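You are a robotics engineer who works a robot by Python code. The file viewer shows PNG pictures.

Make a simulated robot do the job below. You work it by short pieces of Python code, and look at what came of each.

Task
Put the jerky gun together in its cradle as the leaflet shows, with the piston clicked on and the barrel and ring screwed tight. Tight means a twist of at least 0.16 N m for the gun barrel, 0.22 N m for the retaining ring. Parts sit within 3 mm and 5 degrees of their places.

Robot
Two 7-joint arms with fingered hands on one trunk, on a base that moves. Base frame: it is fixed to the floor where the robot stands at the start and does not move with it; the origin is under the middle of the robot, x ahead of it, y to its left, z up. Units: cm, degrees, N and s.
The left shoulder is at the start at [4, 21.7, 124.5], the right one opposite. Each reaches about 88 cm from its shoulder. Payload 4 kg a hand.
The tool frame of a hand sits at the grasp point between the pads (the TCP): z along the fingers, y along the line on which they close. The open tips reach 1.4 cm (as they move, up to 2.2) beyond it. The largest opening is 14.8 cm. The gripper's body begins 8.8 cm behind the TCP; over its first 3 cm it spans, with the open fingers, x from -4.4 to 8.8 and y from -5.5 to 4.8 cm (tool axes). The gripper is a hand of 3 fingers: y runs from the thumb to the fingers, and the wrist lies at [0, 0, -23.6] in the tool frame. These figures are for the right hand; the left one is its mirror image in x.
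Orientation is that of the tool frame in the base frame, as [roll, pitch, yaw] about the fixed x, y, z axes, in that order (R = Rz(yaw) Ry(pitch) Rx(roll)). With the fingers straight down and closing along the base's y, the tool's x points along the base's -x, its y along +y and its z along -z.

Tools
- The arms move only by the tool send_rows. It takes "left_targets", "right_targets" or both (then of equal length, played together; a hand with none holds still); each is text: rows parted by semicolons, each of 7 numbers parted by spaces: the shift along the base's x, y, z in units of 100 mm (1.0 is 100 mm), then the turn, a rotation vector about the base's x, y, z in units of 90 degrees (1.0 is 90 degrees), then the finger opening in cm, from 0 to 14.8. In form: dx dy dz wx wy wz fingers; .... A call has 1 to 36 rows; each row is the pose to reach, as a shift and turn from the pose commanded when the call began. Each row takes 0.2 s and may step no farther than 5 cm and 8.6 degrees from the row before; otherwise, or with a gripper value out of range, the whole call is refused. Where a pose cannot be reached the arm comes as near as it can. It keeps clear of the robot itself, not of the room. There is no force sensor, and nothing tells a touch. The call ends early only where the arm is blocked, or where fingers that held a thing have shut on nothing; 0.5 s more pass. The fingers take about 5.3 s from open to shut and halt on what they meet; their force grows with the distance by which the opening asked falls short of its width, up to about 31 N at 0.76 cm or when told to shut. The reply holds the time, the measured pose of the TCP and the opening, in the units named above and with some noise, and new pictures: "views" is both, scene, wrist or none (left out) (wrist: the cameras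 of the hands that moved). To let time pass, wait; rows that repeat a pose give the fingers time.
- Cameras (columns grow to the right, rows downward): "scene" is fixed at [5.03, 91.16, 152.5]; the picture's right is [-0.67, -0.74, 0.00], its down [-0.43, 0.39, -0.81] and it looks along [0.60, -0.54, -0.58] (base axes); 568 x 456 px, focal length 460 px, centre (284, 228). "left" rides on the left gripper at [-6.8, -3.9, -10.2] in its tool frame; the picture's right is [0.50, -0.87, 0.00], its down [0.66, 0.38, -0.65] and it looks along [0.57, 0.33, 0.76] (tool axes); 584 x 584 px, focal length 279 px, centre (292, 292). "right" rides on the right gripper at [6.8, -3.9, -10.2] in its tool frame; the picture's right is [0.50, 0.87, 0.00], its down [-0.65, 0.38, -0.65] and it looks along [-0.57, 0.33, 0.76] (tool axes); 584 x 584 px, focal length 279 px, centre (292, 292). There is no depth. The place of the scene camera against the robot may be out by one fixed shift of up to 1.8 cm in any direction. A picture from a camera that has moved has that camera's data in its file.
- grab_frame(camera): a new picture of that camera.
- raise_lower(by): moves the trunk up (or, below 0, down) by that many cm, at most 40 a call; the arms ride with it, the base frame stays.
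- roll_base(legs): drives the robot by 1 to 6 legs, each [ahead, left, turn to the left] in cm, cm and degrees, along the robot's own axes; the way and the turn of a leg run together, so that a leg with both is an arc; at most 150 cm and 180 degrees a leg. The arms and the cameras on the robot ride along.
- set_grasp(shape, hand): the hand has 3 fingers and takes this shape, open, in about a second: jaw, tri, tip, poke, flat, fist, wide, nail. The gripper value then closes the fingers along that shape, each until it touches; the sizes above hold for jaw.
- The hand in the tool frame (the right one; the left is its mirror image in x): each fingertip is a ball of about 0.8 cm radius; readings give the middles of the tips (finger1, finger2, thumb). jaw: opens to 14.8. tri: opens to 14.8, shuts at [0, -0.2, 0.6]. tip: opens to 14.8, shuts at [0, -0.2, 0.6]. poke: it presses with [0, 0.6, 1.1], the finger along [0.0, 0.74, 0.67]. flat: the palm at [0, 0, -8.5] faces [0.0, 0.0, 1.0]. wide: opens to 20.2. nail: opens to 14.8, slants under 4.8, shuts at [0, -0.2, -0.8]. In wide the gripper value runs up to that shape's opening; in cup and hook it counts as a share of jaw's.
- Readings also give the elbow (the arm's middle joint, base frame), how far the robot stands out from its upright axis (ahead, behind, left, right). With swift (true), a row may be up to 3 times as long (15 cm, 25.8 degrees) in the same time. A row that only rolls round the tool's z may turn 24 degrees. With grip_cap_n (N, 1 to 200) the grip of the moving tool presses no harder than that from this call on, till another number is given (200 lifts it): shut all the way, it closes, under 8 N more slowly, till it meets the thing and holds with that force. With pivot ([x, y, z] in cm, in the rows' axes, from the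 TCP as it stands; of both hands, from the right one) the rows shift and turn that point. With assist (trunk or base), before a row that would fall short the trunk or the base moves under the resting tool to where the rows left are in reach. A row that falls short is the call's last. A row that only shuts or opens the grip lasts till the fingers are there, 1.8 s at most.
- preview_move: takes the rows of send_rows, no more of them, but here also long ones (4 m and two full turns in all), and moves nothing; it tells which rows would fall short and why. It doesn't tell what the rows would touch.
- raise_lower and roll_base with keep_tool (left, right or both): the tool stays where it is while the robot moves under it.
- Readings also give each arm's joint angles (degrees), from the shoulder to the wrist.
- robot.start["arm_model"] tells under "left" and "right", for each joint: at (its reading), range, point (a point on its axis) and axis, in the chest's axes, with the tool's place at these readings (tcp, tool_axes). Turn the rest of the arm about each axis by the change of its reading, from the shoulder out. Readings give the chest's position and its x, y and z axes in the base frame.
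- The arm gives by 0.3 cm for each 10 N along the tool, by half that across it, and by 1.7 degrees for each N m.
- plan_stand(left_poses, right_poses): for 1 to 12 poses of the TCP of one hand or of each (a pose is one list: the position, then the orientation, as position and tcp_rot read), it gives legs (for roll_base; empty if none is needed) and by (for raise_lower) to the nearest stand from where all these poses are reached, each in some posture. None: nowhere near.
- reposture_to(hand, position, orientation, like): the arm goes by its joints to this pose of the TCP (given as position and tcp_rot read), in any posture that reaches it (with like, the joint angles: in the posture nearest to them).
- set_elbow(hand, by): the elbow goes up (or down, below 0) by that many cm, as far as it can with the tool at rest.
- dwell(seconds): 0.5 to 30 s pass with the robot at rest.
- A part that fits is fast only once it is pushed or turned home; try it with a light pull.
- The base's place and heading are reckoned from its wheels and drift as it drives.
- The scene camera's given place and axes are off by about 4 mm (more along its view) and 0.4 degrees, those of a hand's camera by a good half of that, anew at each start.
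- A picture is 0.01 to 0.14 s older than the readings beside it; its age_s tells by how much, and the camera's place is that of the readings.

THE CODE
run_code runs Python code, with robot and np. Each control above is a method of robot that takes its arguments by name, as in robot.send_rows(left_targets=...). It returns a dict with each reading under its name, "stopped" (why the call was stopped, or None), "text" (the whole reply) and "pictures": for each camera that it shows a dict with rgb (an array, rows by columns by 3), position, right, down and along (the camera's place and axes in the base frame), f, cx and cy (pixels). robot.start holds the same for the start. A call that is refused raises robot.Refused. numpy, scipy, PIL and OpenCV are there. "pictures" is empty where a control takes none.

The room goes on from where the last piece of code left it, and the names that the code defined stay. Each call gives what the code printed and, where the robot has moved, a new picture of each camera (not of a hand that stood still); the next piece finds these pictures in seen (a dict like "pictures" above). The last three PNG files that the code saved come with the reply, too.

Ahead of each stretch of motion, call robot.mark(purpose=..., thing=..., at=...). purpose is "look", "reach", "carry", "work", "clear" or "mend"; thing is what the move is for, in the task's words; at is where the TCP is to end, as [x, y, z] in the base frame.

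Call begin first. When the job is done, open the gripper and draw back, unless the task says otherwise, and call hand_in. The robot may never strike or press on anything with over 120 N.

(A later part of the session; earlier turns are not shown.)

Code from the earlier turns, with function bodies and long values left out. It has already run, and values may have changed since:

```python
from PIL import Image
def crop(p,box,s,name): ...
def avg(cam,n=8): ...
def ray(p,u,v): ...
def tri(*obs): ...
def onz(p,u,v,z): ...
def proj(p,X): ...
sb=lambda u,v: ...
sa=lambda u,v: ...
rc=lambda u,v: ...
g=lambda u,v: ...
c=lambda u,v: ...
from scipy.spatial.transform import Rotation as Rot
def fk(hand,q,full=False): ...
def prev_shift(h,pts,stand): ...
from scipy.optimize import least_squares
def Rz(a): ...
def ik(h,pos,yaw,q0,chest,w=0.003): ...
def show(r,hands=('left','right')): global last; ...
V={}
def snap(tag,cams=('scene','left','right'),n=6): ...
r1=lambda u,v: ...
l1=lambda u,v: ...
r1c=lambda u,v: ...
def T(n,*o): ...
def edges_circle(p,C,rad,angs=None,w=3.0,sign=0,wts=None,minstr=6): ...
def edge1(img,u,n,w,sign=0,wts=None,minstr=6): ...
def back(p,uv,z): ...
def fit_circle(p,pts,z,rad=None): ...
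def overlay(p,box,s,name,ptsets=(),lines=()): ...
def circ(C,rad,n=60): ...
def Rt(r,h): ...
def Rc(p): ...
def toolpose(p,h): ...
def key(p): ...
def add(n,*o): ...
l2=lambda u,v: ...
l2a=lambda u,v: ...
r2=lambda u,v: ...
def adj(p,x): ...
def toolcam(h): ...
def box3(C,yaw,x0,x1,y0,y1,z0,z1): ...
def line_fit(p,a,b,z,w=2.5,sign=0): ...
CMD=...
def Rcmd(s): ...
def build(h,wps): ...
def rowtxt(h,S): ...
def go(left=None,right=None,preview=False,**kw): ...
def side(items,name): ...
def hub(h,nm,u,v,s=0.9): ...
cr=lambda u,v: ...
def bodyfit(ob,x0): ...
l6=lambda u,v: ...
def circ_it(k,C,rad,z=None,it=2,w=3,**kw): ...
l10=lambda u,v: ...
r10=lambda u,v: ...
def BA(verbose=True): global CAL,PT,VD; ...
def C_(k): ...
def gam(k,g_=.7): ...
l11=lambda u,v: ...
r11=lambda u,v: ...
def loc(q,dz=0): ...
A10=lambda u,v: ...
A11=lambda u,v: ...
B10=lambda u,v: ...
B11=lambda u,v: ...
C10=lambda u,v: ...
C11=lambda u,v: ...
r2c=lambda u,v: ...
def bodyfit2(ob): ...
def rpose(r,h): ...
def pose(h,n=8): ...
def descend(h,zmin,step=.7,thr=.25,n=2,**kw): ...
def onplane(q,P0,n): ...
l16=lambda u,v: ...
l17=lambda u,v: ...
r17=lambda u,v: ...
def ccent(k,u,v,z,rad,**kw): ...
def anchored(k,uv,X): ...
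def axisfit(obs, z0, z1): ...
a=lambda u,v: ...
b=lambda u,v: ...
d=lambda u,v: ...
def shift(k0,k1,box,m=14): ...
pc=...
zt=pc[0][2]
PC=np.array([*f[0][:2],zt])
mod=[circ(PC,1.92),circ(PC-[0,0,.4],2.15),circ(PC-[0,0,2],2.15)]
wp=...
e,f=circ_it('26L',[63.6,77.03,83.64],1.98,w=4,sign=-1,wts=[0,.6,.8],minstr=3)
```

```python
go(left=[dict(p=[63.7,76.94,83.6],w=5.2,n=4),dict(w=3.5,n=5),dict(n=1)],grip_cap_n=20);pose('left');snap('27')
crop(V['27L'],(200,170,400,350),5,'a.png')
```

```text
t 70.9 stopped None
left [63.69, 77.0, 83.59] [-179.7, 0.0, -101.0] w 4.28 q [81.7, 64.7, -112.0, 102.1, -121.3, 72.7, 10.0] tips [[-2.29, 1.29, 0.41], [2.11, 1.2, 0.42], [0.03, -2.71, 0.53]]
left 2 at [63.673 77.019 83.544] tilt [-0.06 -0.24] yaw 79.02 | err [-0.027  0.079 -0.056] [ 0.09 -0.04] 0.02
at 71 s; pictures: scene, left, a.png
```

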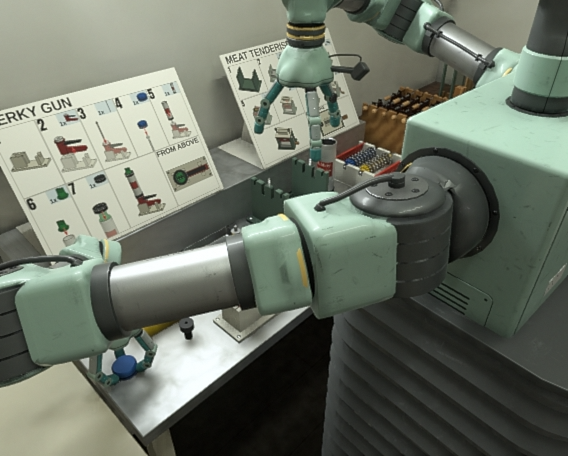

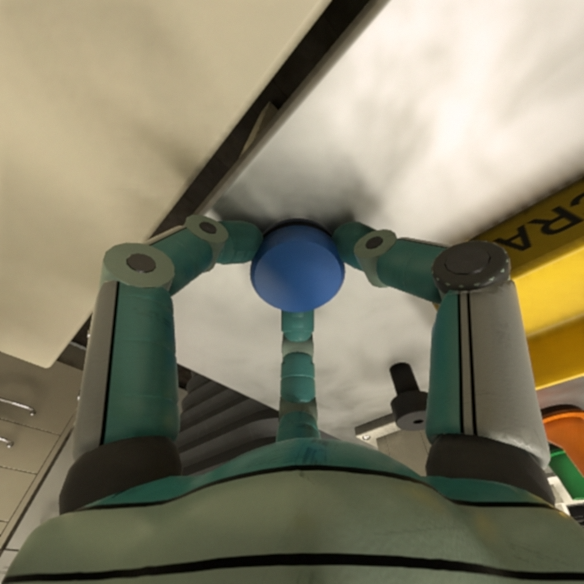

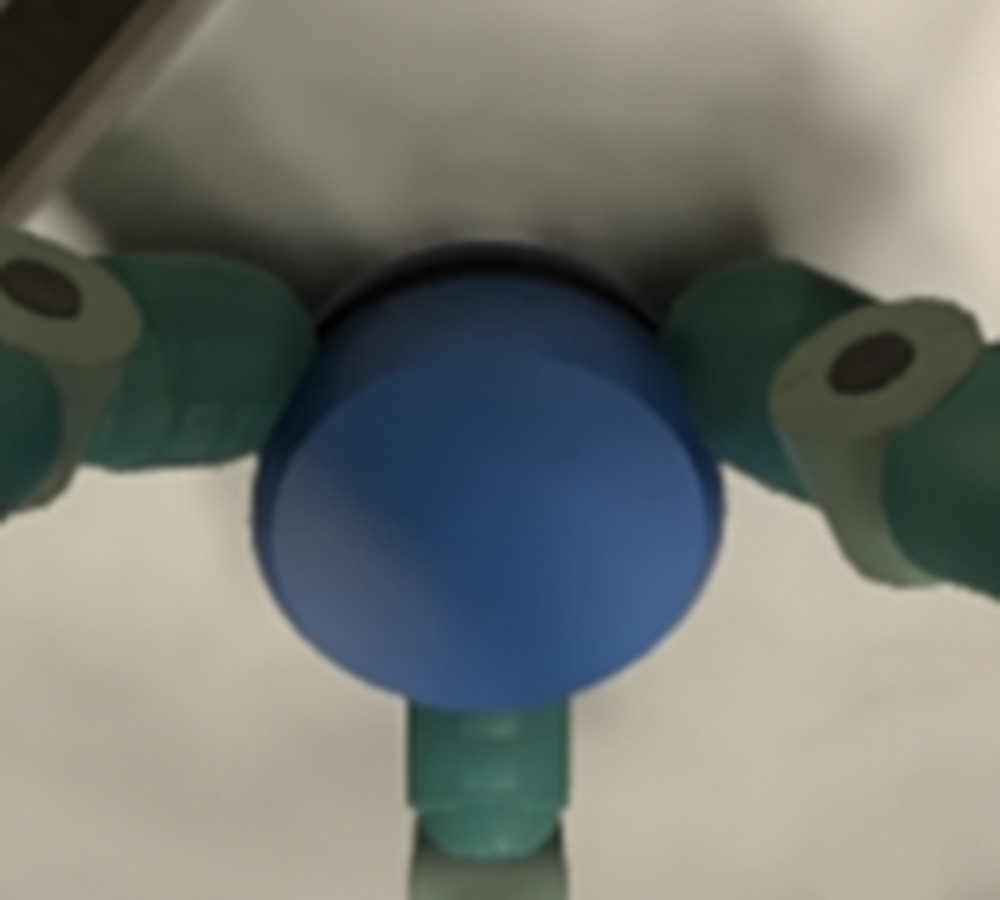

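```python
robot.mark(purpose='carry',thing='piston',at=[59.2,54.15,106])
wp=[dict(z=84.6,n=1),dict(p=[63.6,76.6,88],n=1),dict(p=[62.5,71,101],n=4),dict(p=[61,63.5,107.3],n=3),dict(p=[59.7,56.5,108.6],n=3),dict(p=[59.28,54.03,107.7],n=3)]
go(left=wp);p,t,y=pose('left');snap('28')
side([('28L',(230,140,370,330),5),('28R',(350,160,480,340),6)],'a.png')
print(shift('27L','28L',(255,225,340,315)))
```

```text
t 74.5 stopped None
left [59.18, 54.11, 107.74] [-179.7, 0.0, -101.0] w 4.28 q [106.8, 42.7, -96.1, 127.7, -110.6, 104.9, 40.2] tips [[-2.36, 1.31, 0.39], [2.2, 1.23, 0.36], [-0.03, -2.63, 0.53]]
left 2 at [ 59.113  54.07  107.789] tilt [-0.08 -0.32] yaw 79.03 | err [-0.167  0.04   0.089] [ 0.07 -0.12] 0.03
(1.27, -12.18, 0.2)
at 75 s; pictures: scene, left, a.png
```

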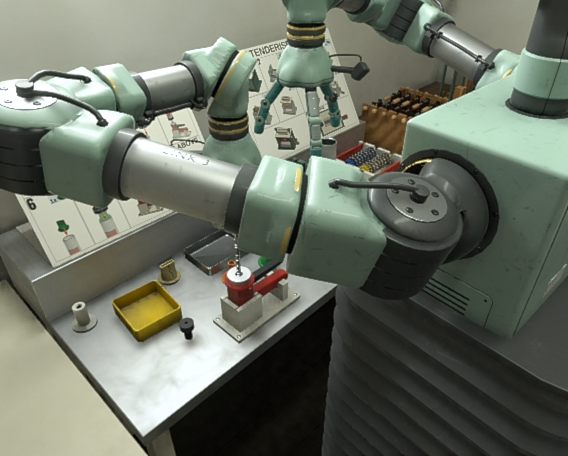

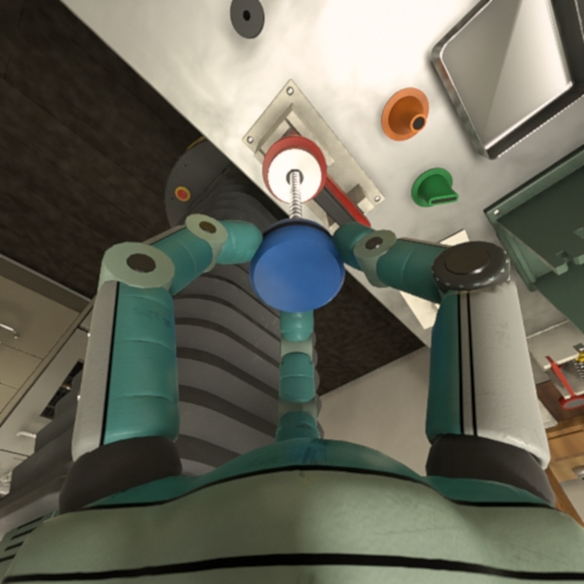

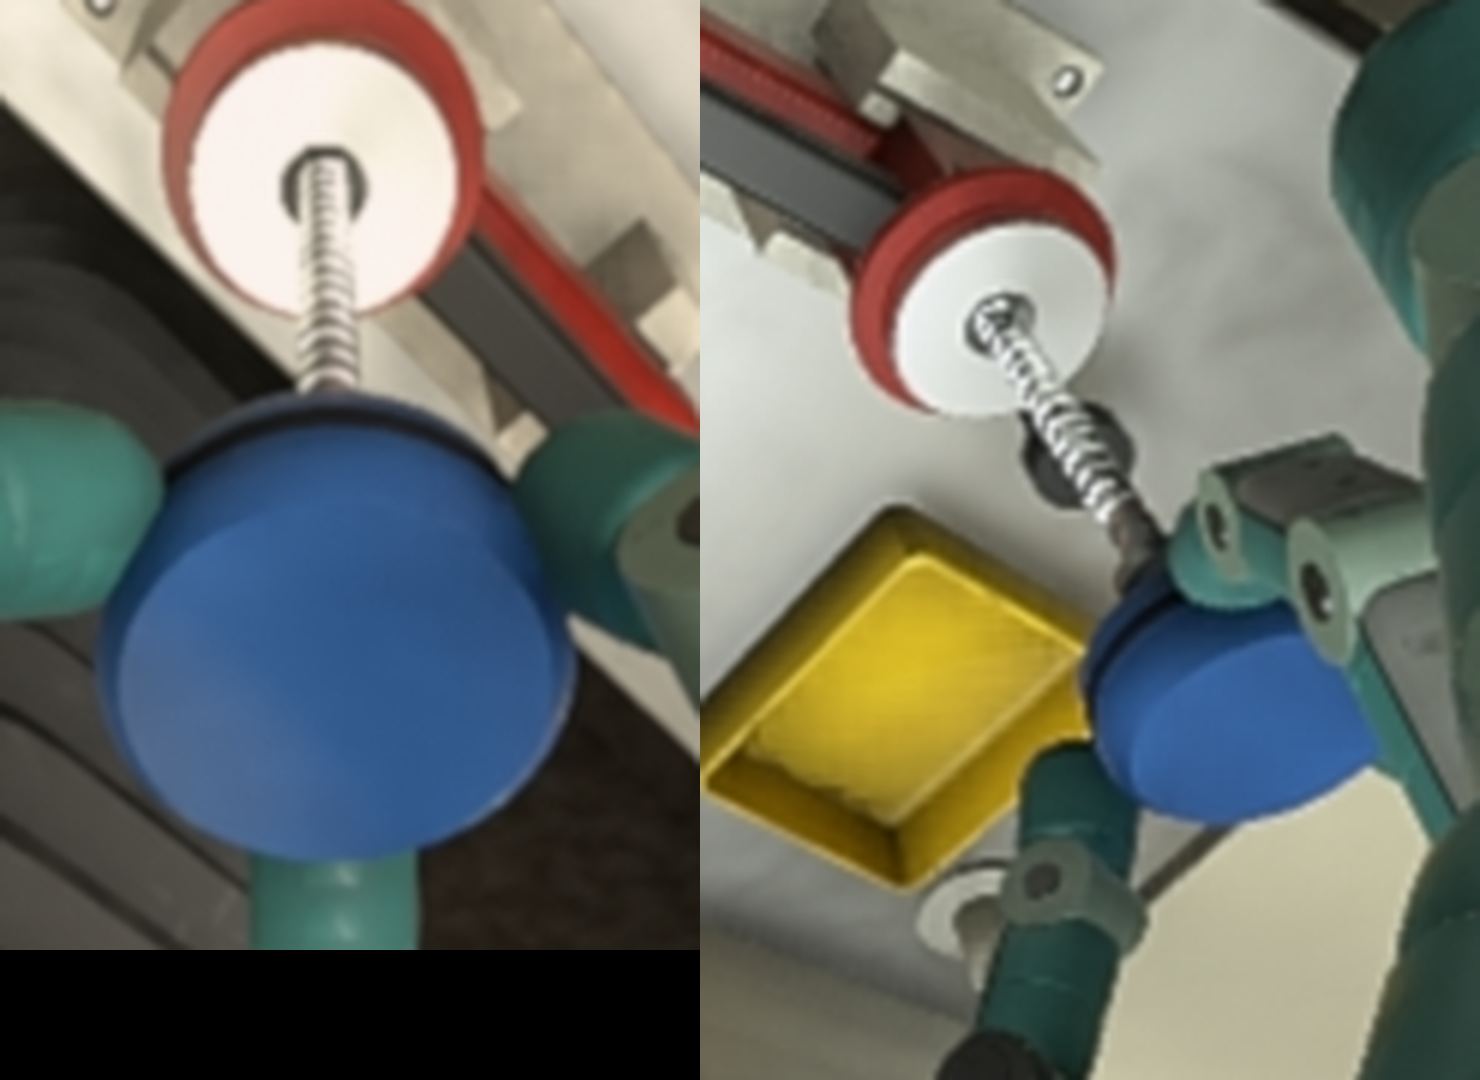

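```python
for b_ in [(280,80,302,100),(240,128,262,150),(380,85,432,142),(410,165,462,210),(265,135,330,200)]: print(shift('25L','28L',b_,5))
print(shift('25R','28R',(290,105,340,175),5))
VD['28L']=np.zeros(6)
pL=dict(C_('25L'));pL['rgb']=V['28L']['rgb'];pR=dict(C_('25R'));pR['rgb']=V['28R']['rgb']
def cfit(views,C,rad,it=2,w=3,fixr=False,**kw):
    x=np.r_[C,rad]
    for i in range(it):
        Es=[edges_circle(p,x[:3],x[3],angs=a,w=w if i==0 else 1.5,**kw) for p,a in views]
        f=lambda x:np.r_[np.concatenate([np.linalg.norm(back(p,e,x[2])[:,:2]-x[:2],axis=1)-x[3] for (p,a),e in zip(views,Es) if len(e)]),(x[3]-rad)*(30 if fixr else 0)]
        s=least_squares(f,x,loss='soft_l1',f_scale=.02);x=s.x
    print('circle',x.round(3),[len(e) for e in Es],np.median(np.abs(s.fun)).round(3));return x,Es
c0=tri((pL,230+336/5,140+690/5),(pR,350+(1263-700)/6,160+728/6))[0];print(c0)
x,Es=cfit([(pL,None),(pR,np.arange(-150,60,5))],c0,1.95,sign=0,minstr=2,w=2)
x2,Es2=cfit([(C_('25L'),None),(C_('25R'),None)],[59.23,54.19,104.42],.8,minstr=2,w=1.5)
mod=[circ(x[:3]-[0,0,.25],2.15),circ(x[:3]-[0,0,1.7],2.15)]
overlay(pL,(240,210,360,320),7,'a.png',[Es[0]],[proj(pL,m) for m in mod]);overlay(pR,(405,240,475,305),12,'b.png',[Es[1]],[proj(pR,m) for m in mod]);overlay(V['25L'],(275,215,320,260),14,'c.png',[Es2[0]])
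```

```text
(-0.85, 0.16, 0.97)
(-0.76, 0.24, 0.99)
(-0.67, 0.25, 1.0)
(-0.42, 0.2, 0.99)
(-1.09, 0.12, 1.0)
(0.1, -0.07, 1.0)
[ 59.22  54.31 108.12]
circle [ 59.242  54.357 108.221   1.95 ] [29, 41] 0.043
circle [ 59.229  54.172 104.393   0.815] [54, 52] 0.02
at 75 s; pictures: a.png, b.png, c.png
```

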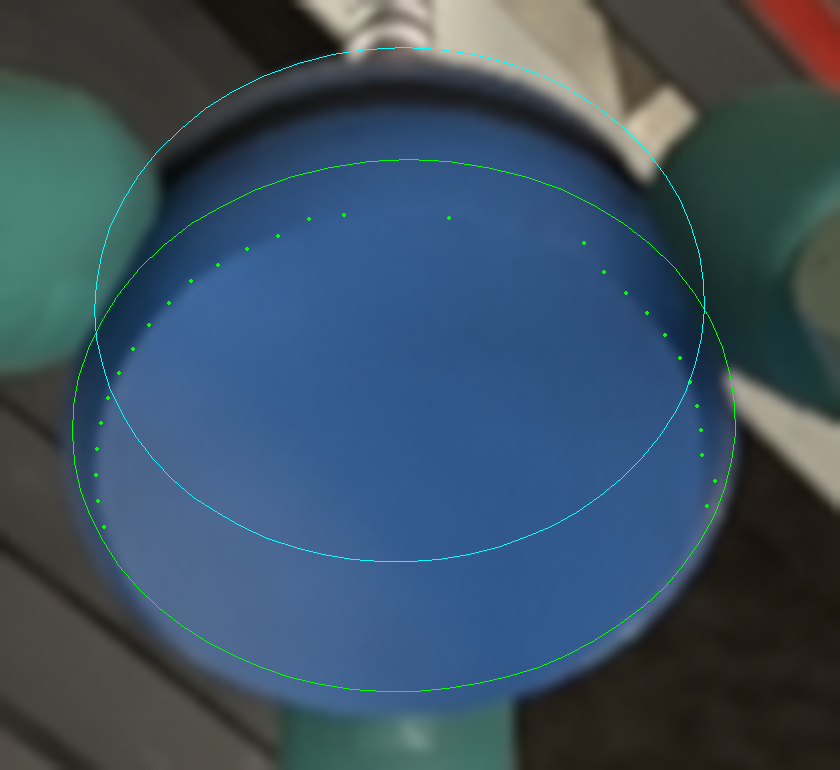

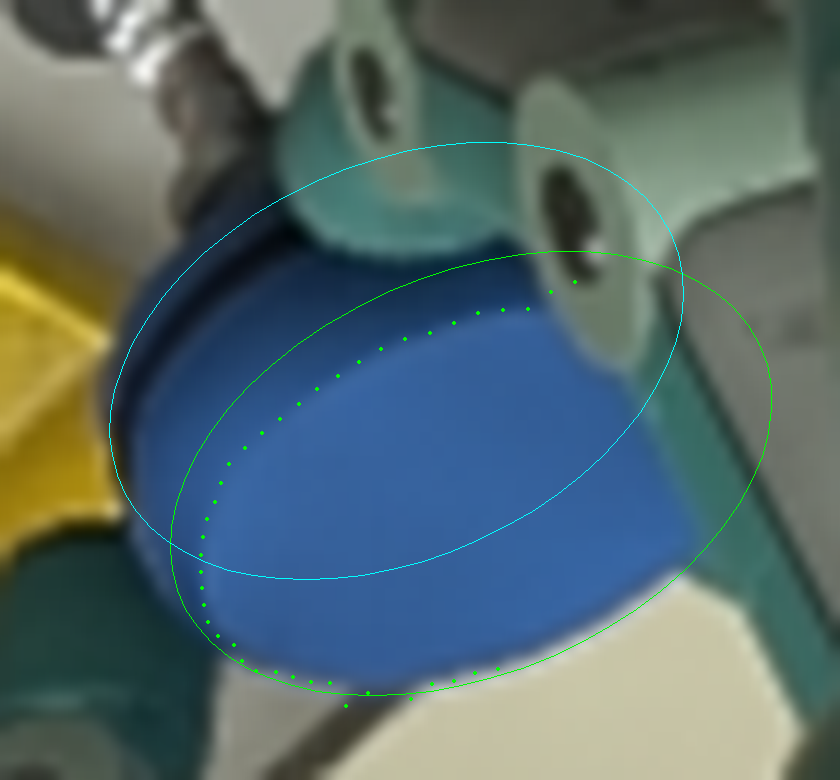

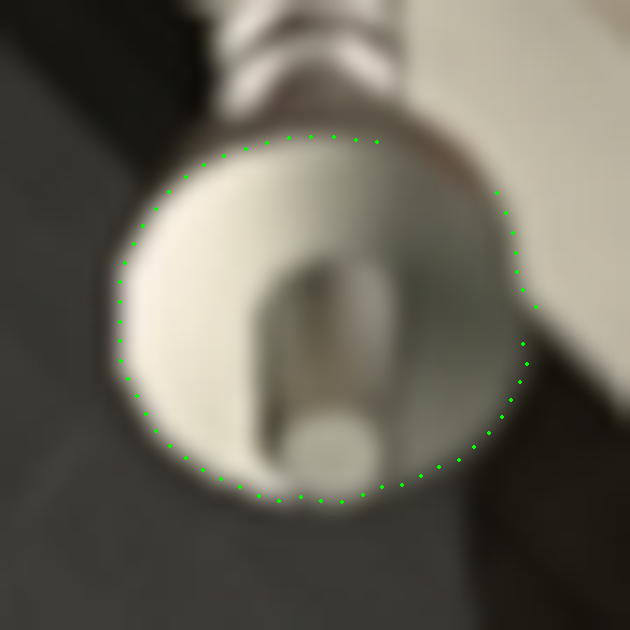

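```python
pL=adj(C_('25L'),np.array([.085,-.02,0,0,0,0]));pL['rgb']=V['28L']['rgb']
a=lambda u,v:(240+u/7,210+v/7);b=lambda u,v:(405+u/12,240+v/12)
topL=[a(*q) for q in[(96,460),(108,398),(150,325),(218,264),(309,219),(448,217),(584,243),(648,313),(690,383),(702,455),(104,527)]]
topR=[b(*q) for q in[(502,310),(454,323),(381,348),(317,389),(262,433),(221,483),(203,538),(204,608)]]
outL=[a(*q) for q in[(62,455),(742,440),(400,716),(150,628),(640,640)]]
outR=[b(*q) for q in[(370,692),(520,662),(640,597)]]
botL=[a(*q) for q in[(400,55),(250,92),(560,100)]];botR=[b(*q) for q in[(135,290),(190,228),(97,395)]]
def f(x):
    r=[]
    for p,e,dz,rad in [(pL,topL,0,x[3]),(pR,topR,0,x[3]),(pL,outL,x[5],x[4]),(pR,outR,x[5],x[4]),(pL,botL,x[6],x[4]),(pR,botR,x[6],x[4])]:
        r+=list(np.linalg.norm(back(p,np.array(e),x[2]-dz)[:,:2]-x[:2],axis=1)-rad)
    return np.r_[r,(x[3]-1.98)]
s=least_squares(f,[59.2,54.2,108,1.98,2.17,.2,1.7]);print(s.x.round(3),s.fun.round(2))
print(toolpose(V['25L'],'left')[0],toolpose(V['28L'],'left')[0])
```

```text
[ 59.262  54.265 108.326   1.99    2.175   0.313   1.914] [-0.03 -0.    0.03  0.08  0.13  0.08  0.15  0.02 -0.03 -0.08 -0.04 -0.07
 -0.09 -0.05 -0.06 -0.02  0.01 -0.02 -0.01  0.03  0.03  0.1   0.06  0.11
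 -0.08 -0.08 -0.07 -0.05 -0.06 -0.09  0.05  0.08 -0.02  0.01]
[ 59.11875993  54.1749448  107.67487489] [ 59.04510875  54.03033387 107.83854897]
at 75 s; pictures: none, as the robot has not moved
```

```python
def cres(p,e,C,n,dz,rad):
    e=np.array(e);d=p['along'][None]+np.outer((e[:,0]-p['cx'])/p['f'],p['right'])+np.outer((e[:,1]-p['cy'])/p['f'],p['down'])
    Cc=np.array(C)-n*dz;X=p['position']+d*(((Cc-p['position'])@n)/(d@n))[:,None]
    return np.linalg.norm(X-Cc,axis=1)-rad
def nrm(t): return Rot.from_rotvec(np.radians([t[0],t[1],0])).apply([0,0,1.])
def enh(k,box,s,lo,hi):
    A=V[k]['rgb'][box[1]:box[3],box[0]:box[2]];A=np.clip((A-lo)/(hi-lo),0,1)*255
    return Image.fromarray(A.astype(np.uint8)).resize((int((box[2]-box[0])*s),int((box[3]-box[1])*s)),Image.BICUBIC)
enh('26L',(245,190,355,290),9,0,150).save('a.png');enh('27L',(245,215,355,315),9,0,150).save('b.png');enh('28L',(245,215,355,315),9,10,170).save('c.png')
```

```text
at 75 s; pictures: a.png, b.png, c.png
```

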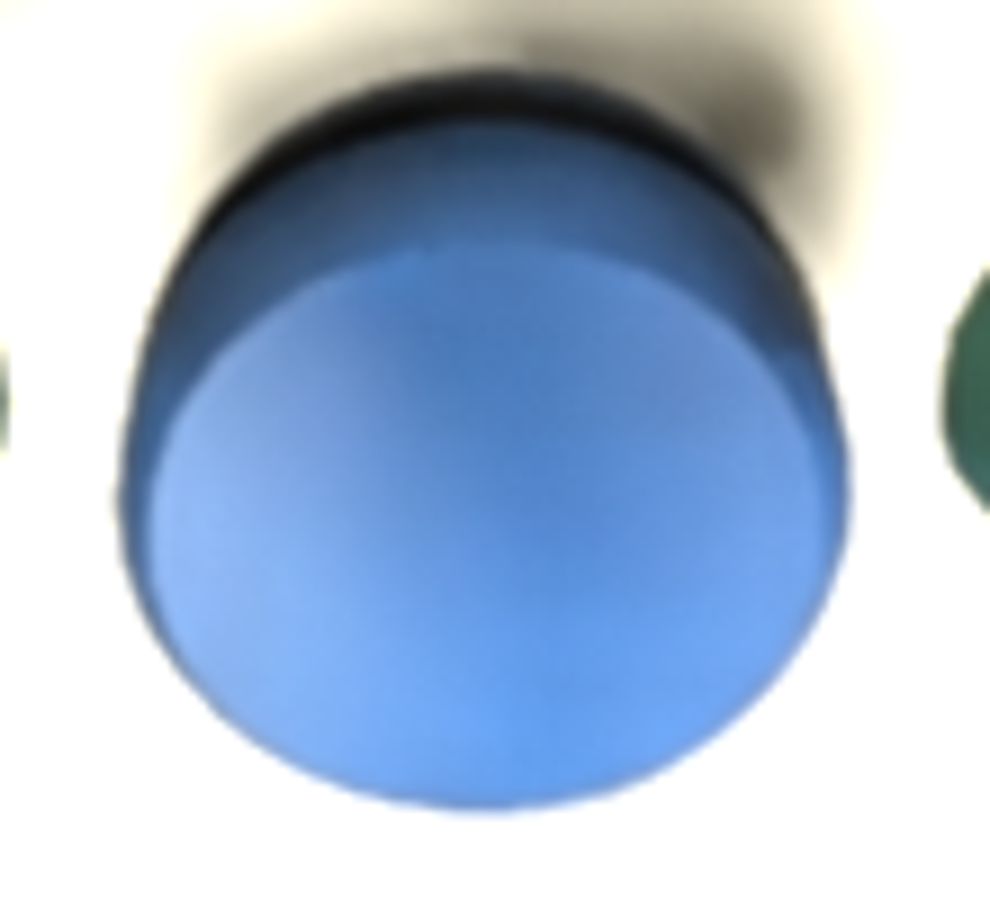

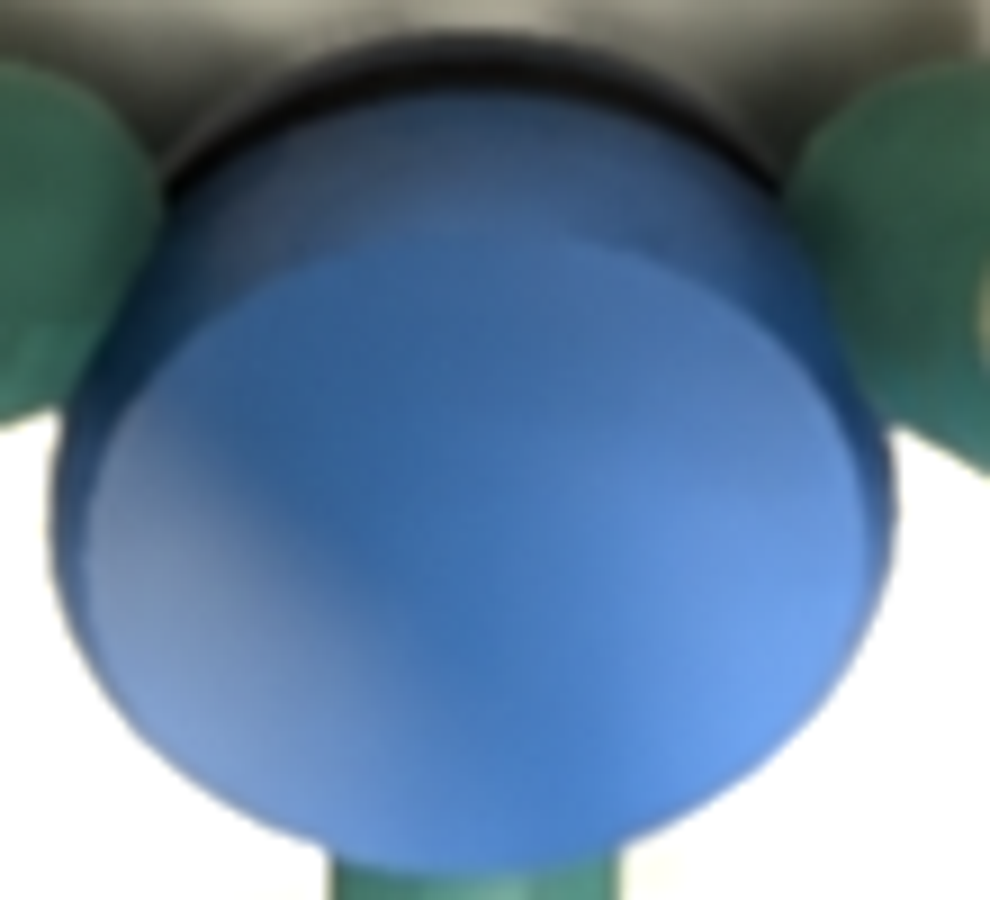

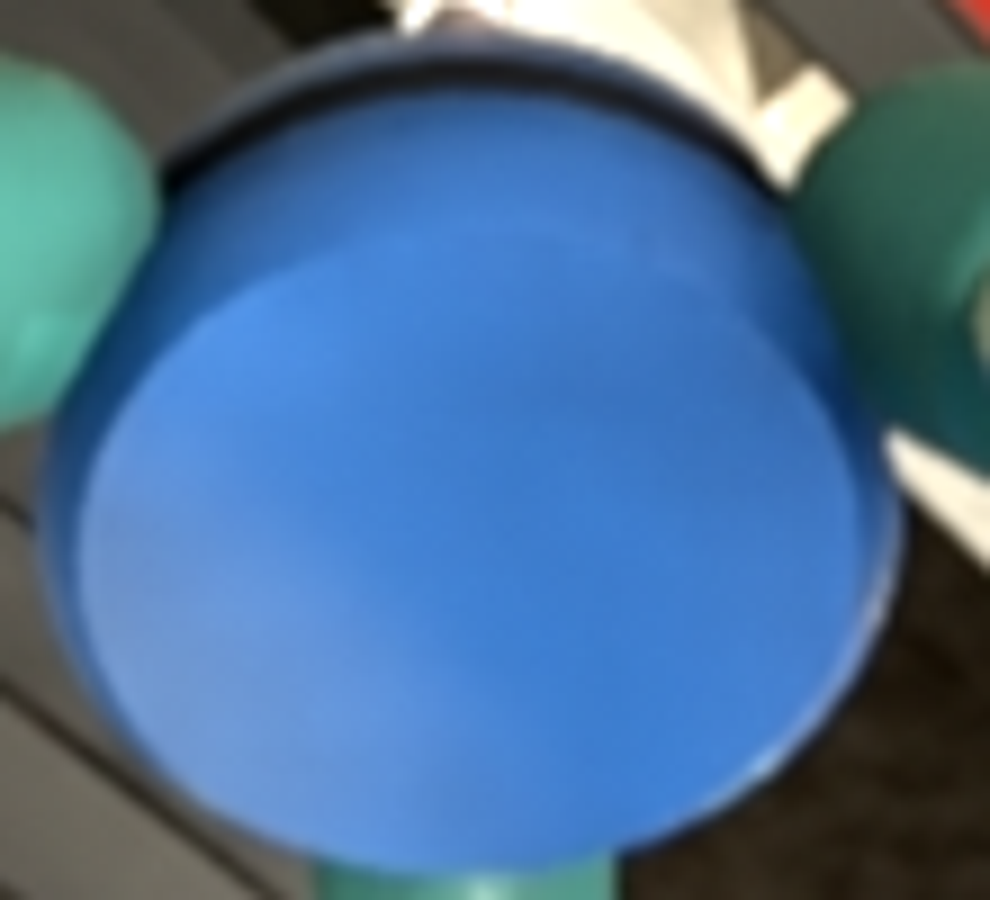

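```python
a6=lambda u,v:(245+u/9,190+v/9);a8=lambda u,v:(245+u/9,215+v/9)
t26=[a6(*q) for q in[(150,530),(821,520),(485,240),(230,340),(740,330)]];o26=[a6(*q) for q in[(119,500),(848,490),(484,808),(215,712),(760,700)]];b26=[a6(*q) for q in[(485,68)]];k26=[a6(485,118),a6(330,158),a6(640,153)]
t28=[a8(*q) for q in[(80,560),(860,560),(470,228),(200,320),(760,328)]];o28=[a8(*q) for q in[(38,520),(901,520),(470,874),(160,785),(780,772)]];b28=[a8(470,27)];k28=[a8(470,88),a8(290,128),a8(660,128)]
p26=C_('26L')
def f(x):
    r=[];rt,ro,do,db,dk=x[:5];Z=np.array([0,0,1.])
    for e,dz,rad in[(t26,0,rt),(o26,do,ro),(b26,db,ro),(k26,dk,ro)]: r+=list(cres(p26,e,x[5:8],Z,dz,rad))
    n=nrm(x[11:13])
    for p,e,dz,rad in[(pL,t28,0,rt),(pL,o28,do,ro),(pL,b28,db,ro),(pL,k28,dk,ro),(pR,topR,0,rt),(pR,outR,do,ro),(pR,botR,db,ro)]: r+=list(cres(p,e,x[8:11],n,dz,rad))
    return np.r_[r,.1*(x[7]-83.64)]
s=least_squares(f,[1.98,2.17,.3,1.7,1.2,63.5,77,83.64,59.2,54.2,108,0,0]);print(s.x.round(3),s.fun.round(2))
print('bottom centre',s.x[8:11]-nrm(s.x[11:13])*s.x[3],'collar',x2)
```

```text
[  1.97    2.163   0.211   1.924   1.078  63.426  76.938  83.535  59.263
  54.277 108.262  -1.922   2.544] [ 0.01  0.01 -0.01  0.02  0.02  0.02  0.   -0.03 -0.    0.01 -0.04  0.02
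 -0.02 -0.   -0.02 -0.03  0.01  0.01 -0.    0.01  0.01 -0.05  0.04  0.03
 -0.04  0.01 -0.01  0.   -0.01 -0.02  0.01 -0.02  0.    0.02 -0.02  0.01
  0.02  0.01 -0.02  0.01  0.04 -0.03 -0.01]
bottom centre [ 59.17778993  54.21243503 106.34097144] collar [ 59.22880132  54.17235058 104.39304053   0.81495772]
at 75 s; pictures: none, as the robot has not moved
```

```python
robot.mark(purpose='work',thing='piston',at=[59.2,54.1,105.7])
t=CMD['left']['tilt']
go(left=[dict(d=[.0,-.06,-.8],tilt=t+[.9,-1.1],n=2),dict(z=106.25,n=3)]);p,t,y=pose('left');snap('29')
if p[2]-106.25<.25:
    go(left=[dict(z=105.75,n=3)]);p,t,y=pose('left')
snap('30')
side([('29L',(230,140,370,330),5),('30L',(230,140,370,330),5)],'a.png')
side([('29R',(370,180,480,320),6),('30R',(370,180,480,320),6)],'b.png')
```

```text
t 75.9 stopped None
left [59.35, 54.35, 106.28] [-179.0, 1.1, -101.0] w 4.27 q [105.4, 42.1, -97.3, 129.0, -113.4, 104.2, 42.3] tips [[-2.36, 1.42, 0.41], [2.2, 1.23, 0.36], [-0.03, -2.63, 0.53]]
left 2 at [ 59.232  54.237 106.26 ] tilt [ 0.88 -1.17] yaw 78.95 | err [-0.048  0.267  0.01 ] [0.13 0.13] -0.05
t 76.9 stopped None
left [59.1, 54.08, 105.99] [-178.9, 1.2, -101.0] w 4.32 q [104.8, 42.1, -97.6, 129.1, -114.1, 103.8, 42.6] tips [[-2.35, 1.39, 0.44], [2.2, 1.23, 0.36], [0.05, -2.64, 0.42]]
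left 2 at [ 59.104  54.032 105.89 ] tilt [ 0.93 -1.28] yaw 78.98 | err [-0.176  0.062  0.14 ] [0.18 0.02] -0.02
at 77 s; pictures: scene, left, a.png, b.png
```

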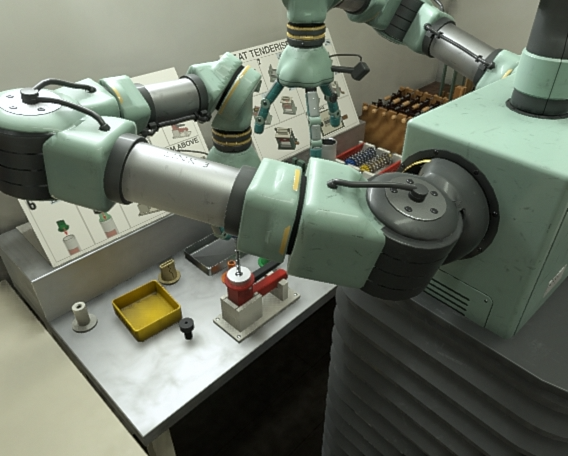

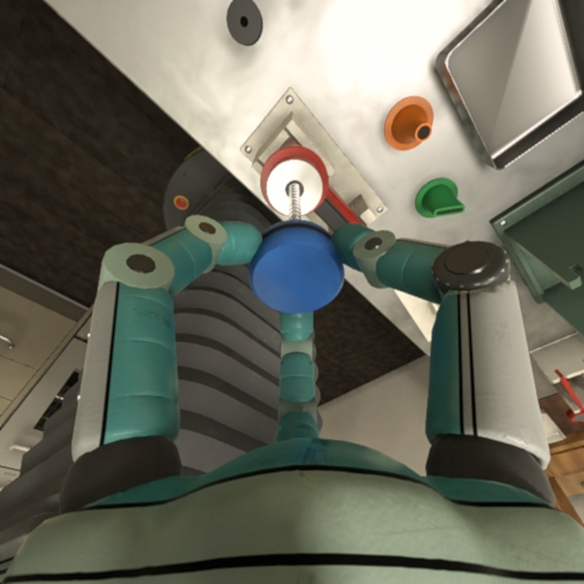

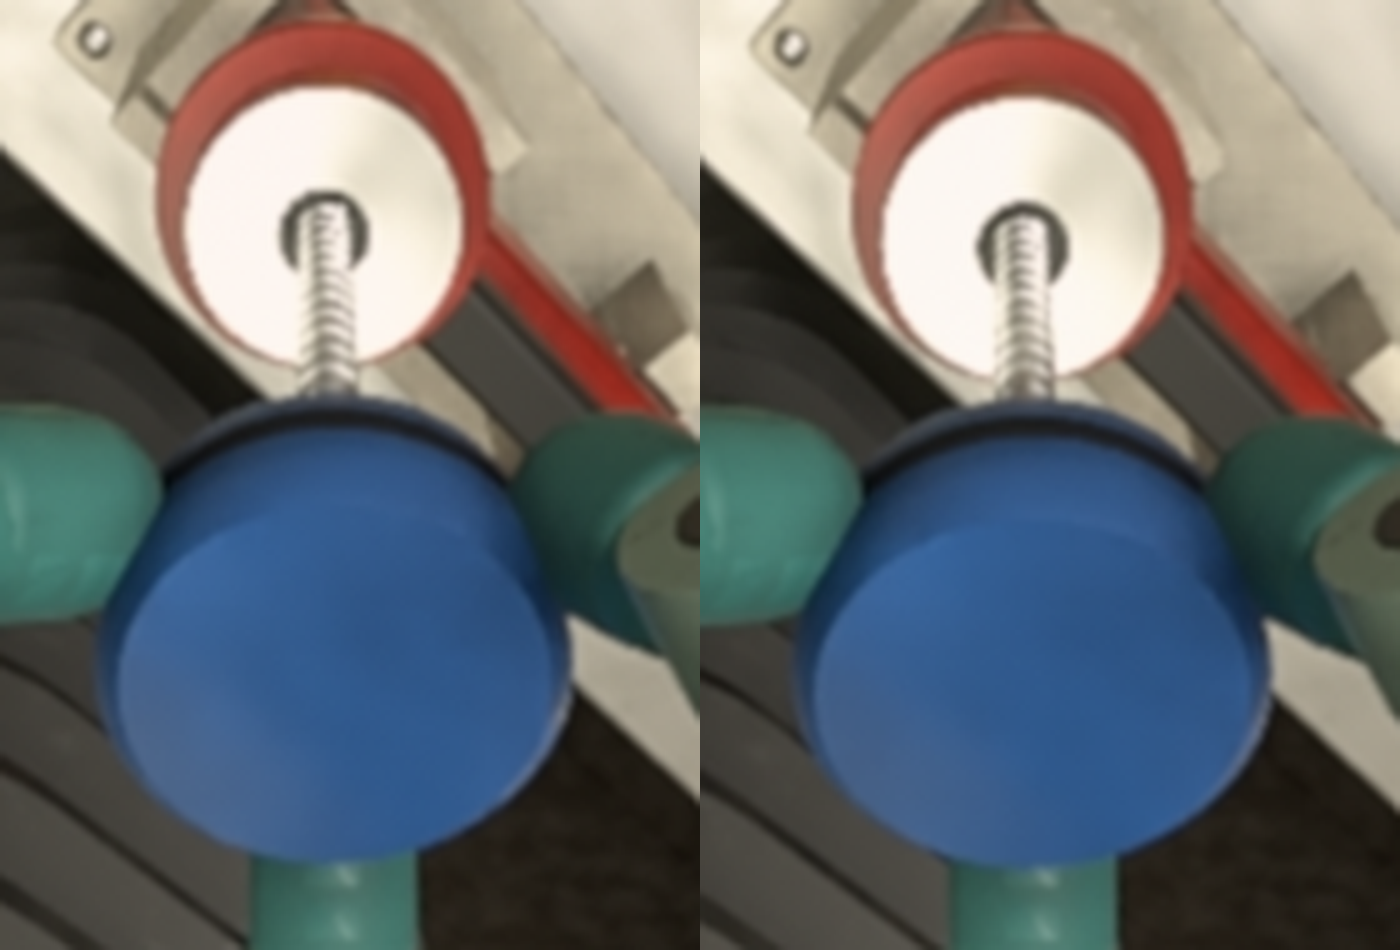

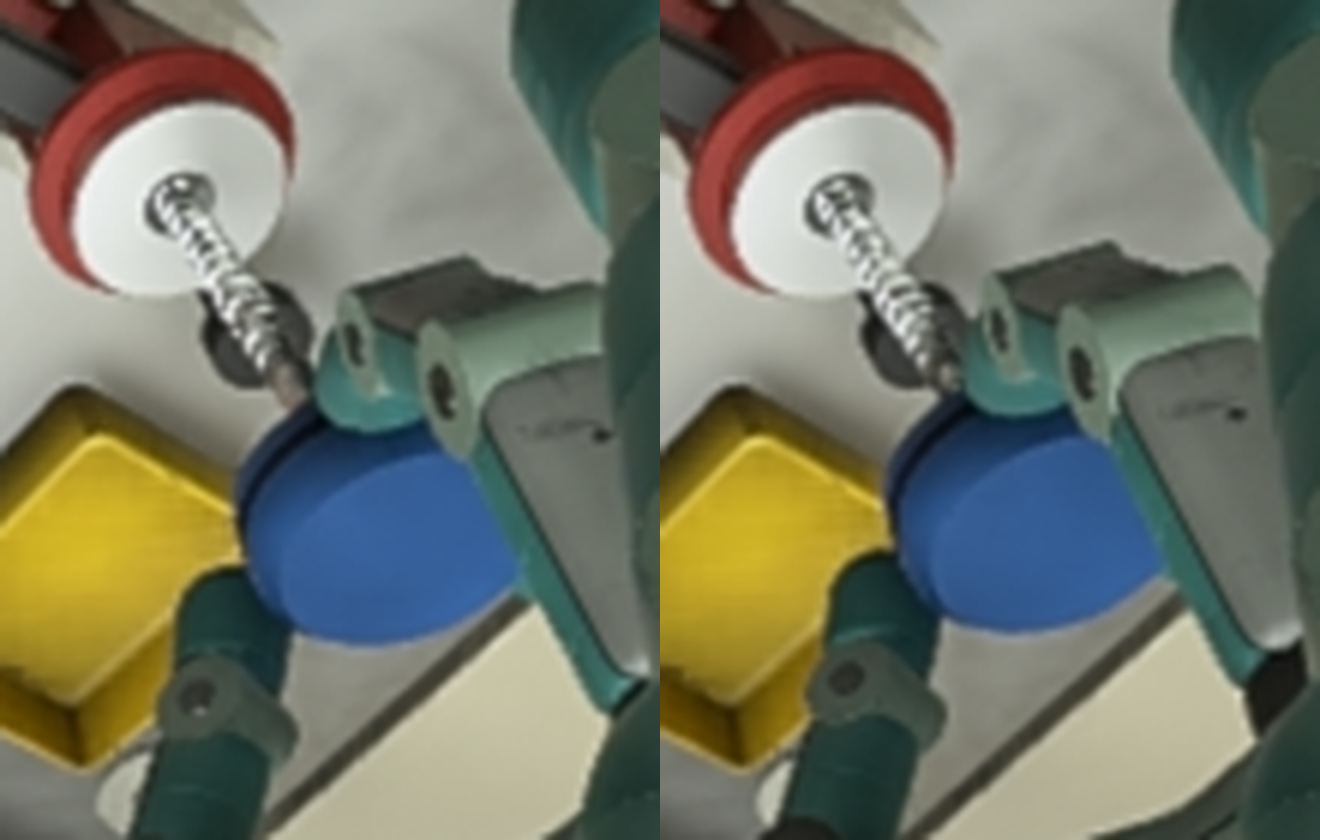

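```python
go(left=[dict(z=104.9,n=4)]);p,t,y=pose('left');snap('31')
side([('30L',(230,140,370,330),5),('31L',(230,140,370,330),5)],'a.png')
side([('30R',(370,180,480,320),6),('31R',(370,180,480,320),6)],'b.png')
```

```text
t 77.9 stopped None
left [59.23, 53.87, 105.66] [-178.8, 1.0, -101.0] w 4.34 q [104.3, 42.1, -97.6, 129.0, -114.5, 103.4, 42.7] tips [[-2.32, 1.39, 0.41], [2.05, 1.31, 0.39], [0.05, -2.48, 0.41]]
left 2 at [ 59.234  53.89  105.57 ] tilt [ 0.72 -1.42] yaw 78.98 | err [-0.046 -0.08   0.67 ] [-0.03 -0.12] -0.02
at 78 s; pictures: scene, a.png, b.png
```

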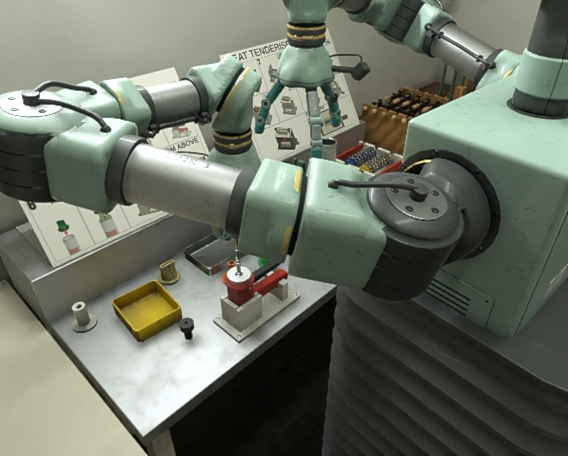

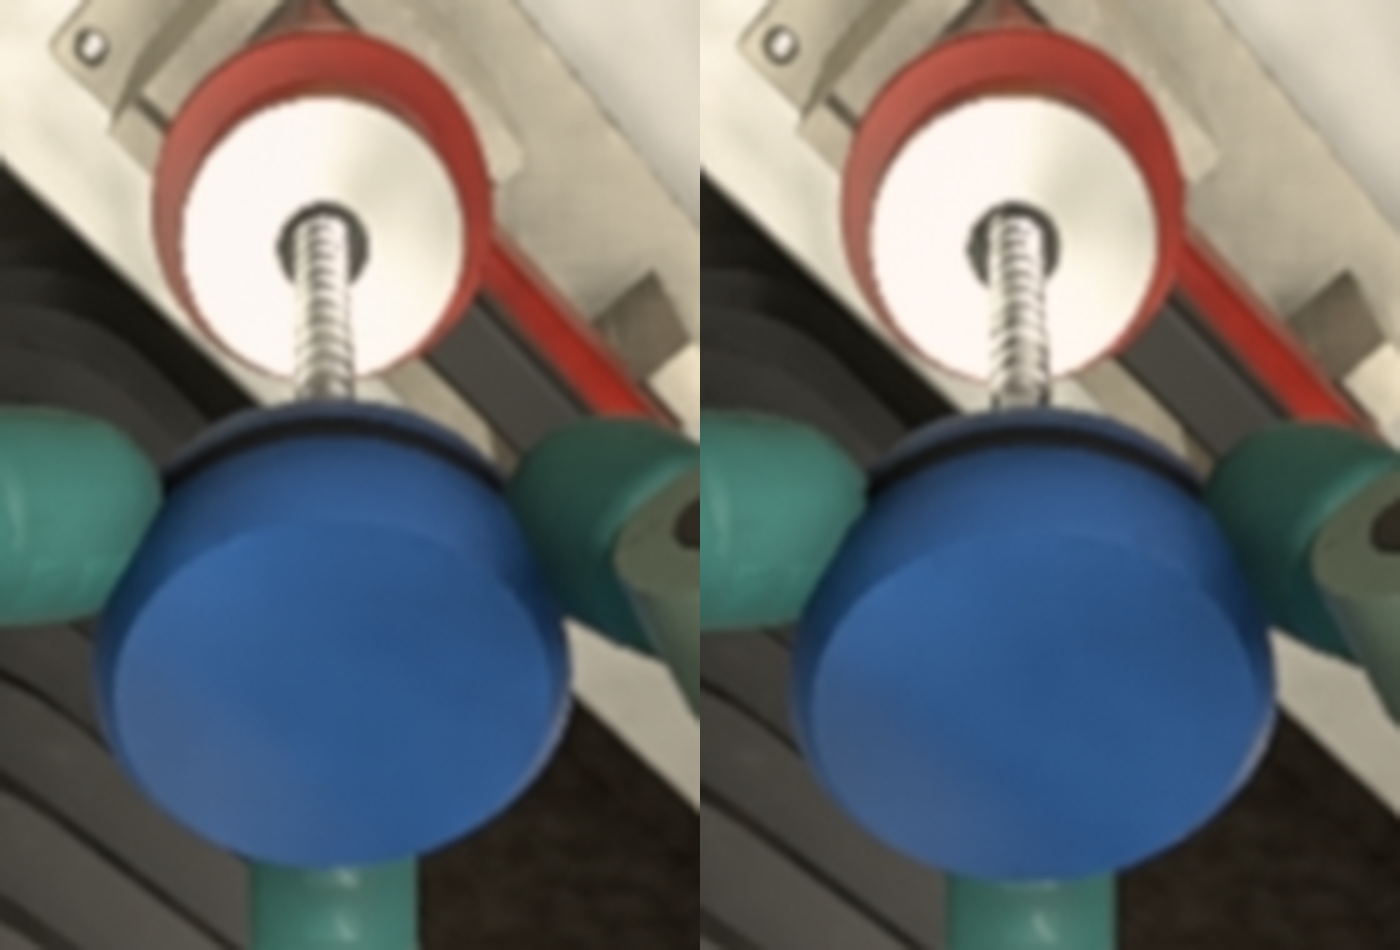

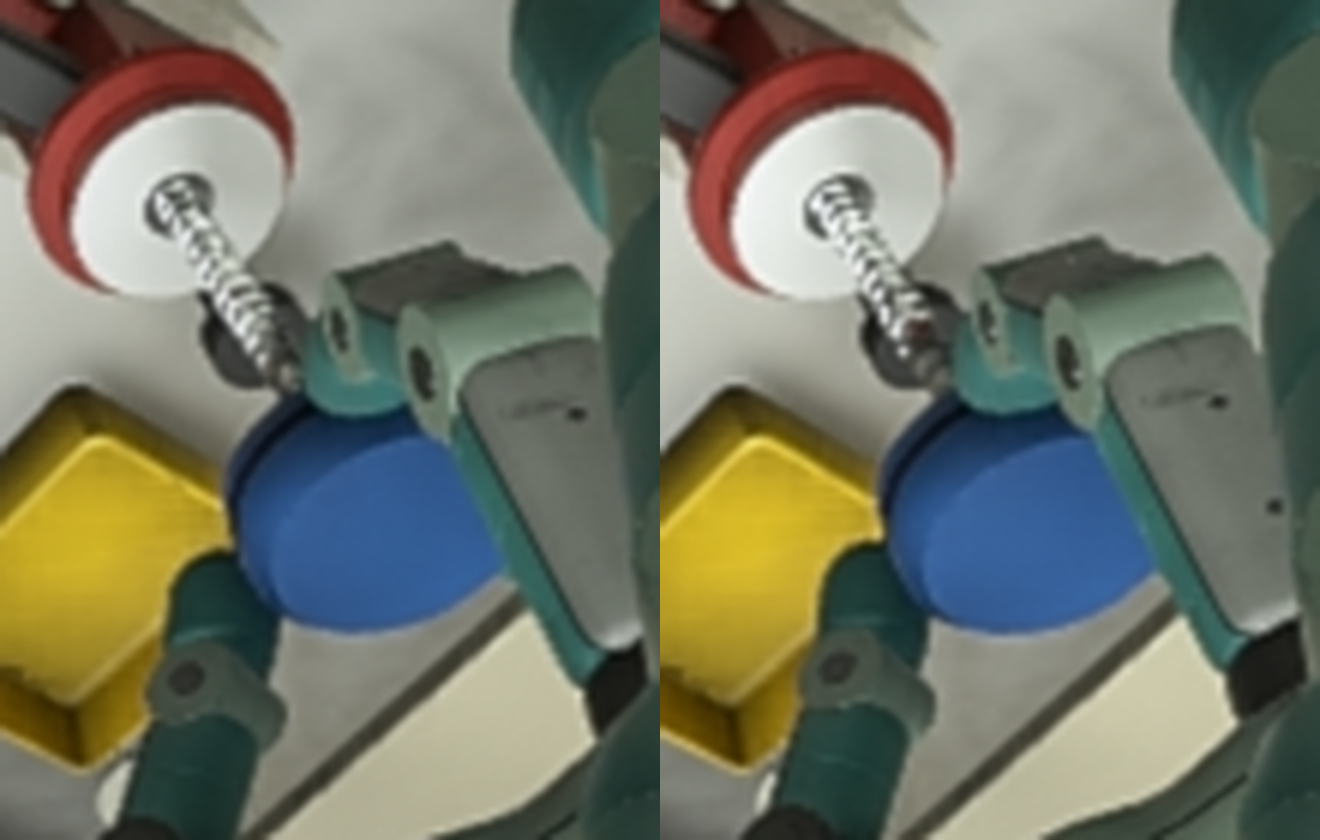

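```python
go(left=[dict(p=[59.28,54.02,106.7],n=4)]);p,t,y=pose('left');snap('32')
side([('28L',(270,165,325,240),9),('29L',(270,165,325,240),9),('32L',(270,165,325,240),9)],'a.png')
side([('28R',(388,200,438,260),10),('31R',(388,200,438,260),10),('32R',(388,200,438,260),10)],'b.png')
side([('28S',(222,228,258,290),13),('31S',(222,228,258,290),13),('32S',(222,228,258,290),13)],'c.png')
```

```text
t 79.1 stopped None
left [59.22, 54.15, 106.61] [-178.9, 0.9, -100.9] w 4.35 q [105.6, 42.3, -96.9, 128.7, -113.0, 104.4, 41.7] tips [[-2.32, 1.39, 0.41], [2.05, 1.31, 0.39], [0.05, -2.48, 0.41]]
left 2 at [ 59.204  54.107 106.604] tilt [ 0.63 -1.21] yaw 79.05 | err [-0.076  0.087 -0.096] [-0.12  0.09] 0.05
at 79 s; pictures: scene, left, a.png, b.png, c.png
```

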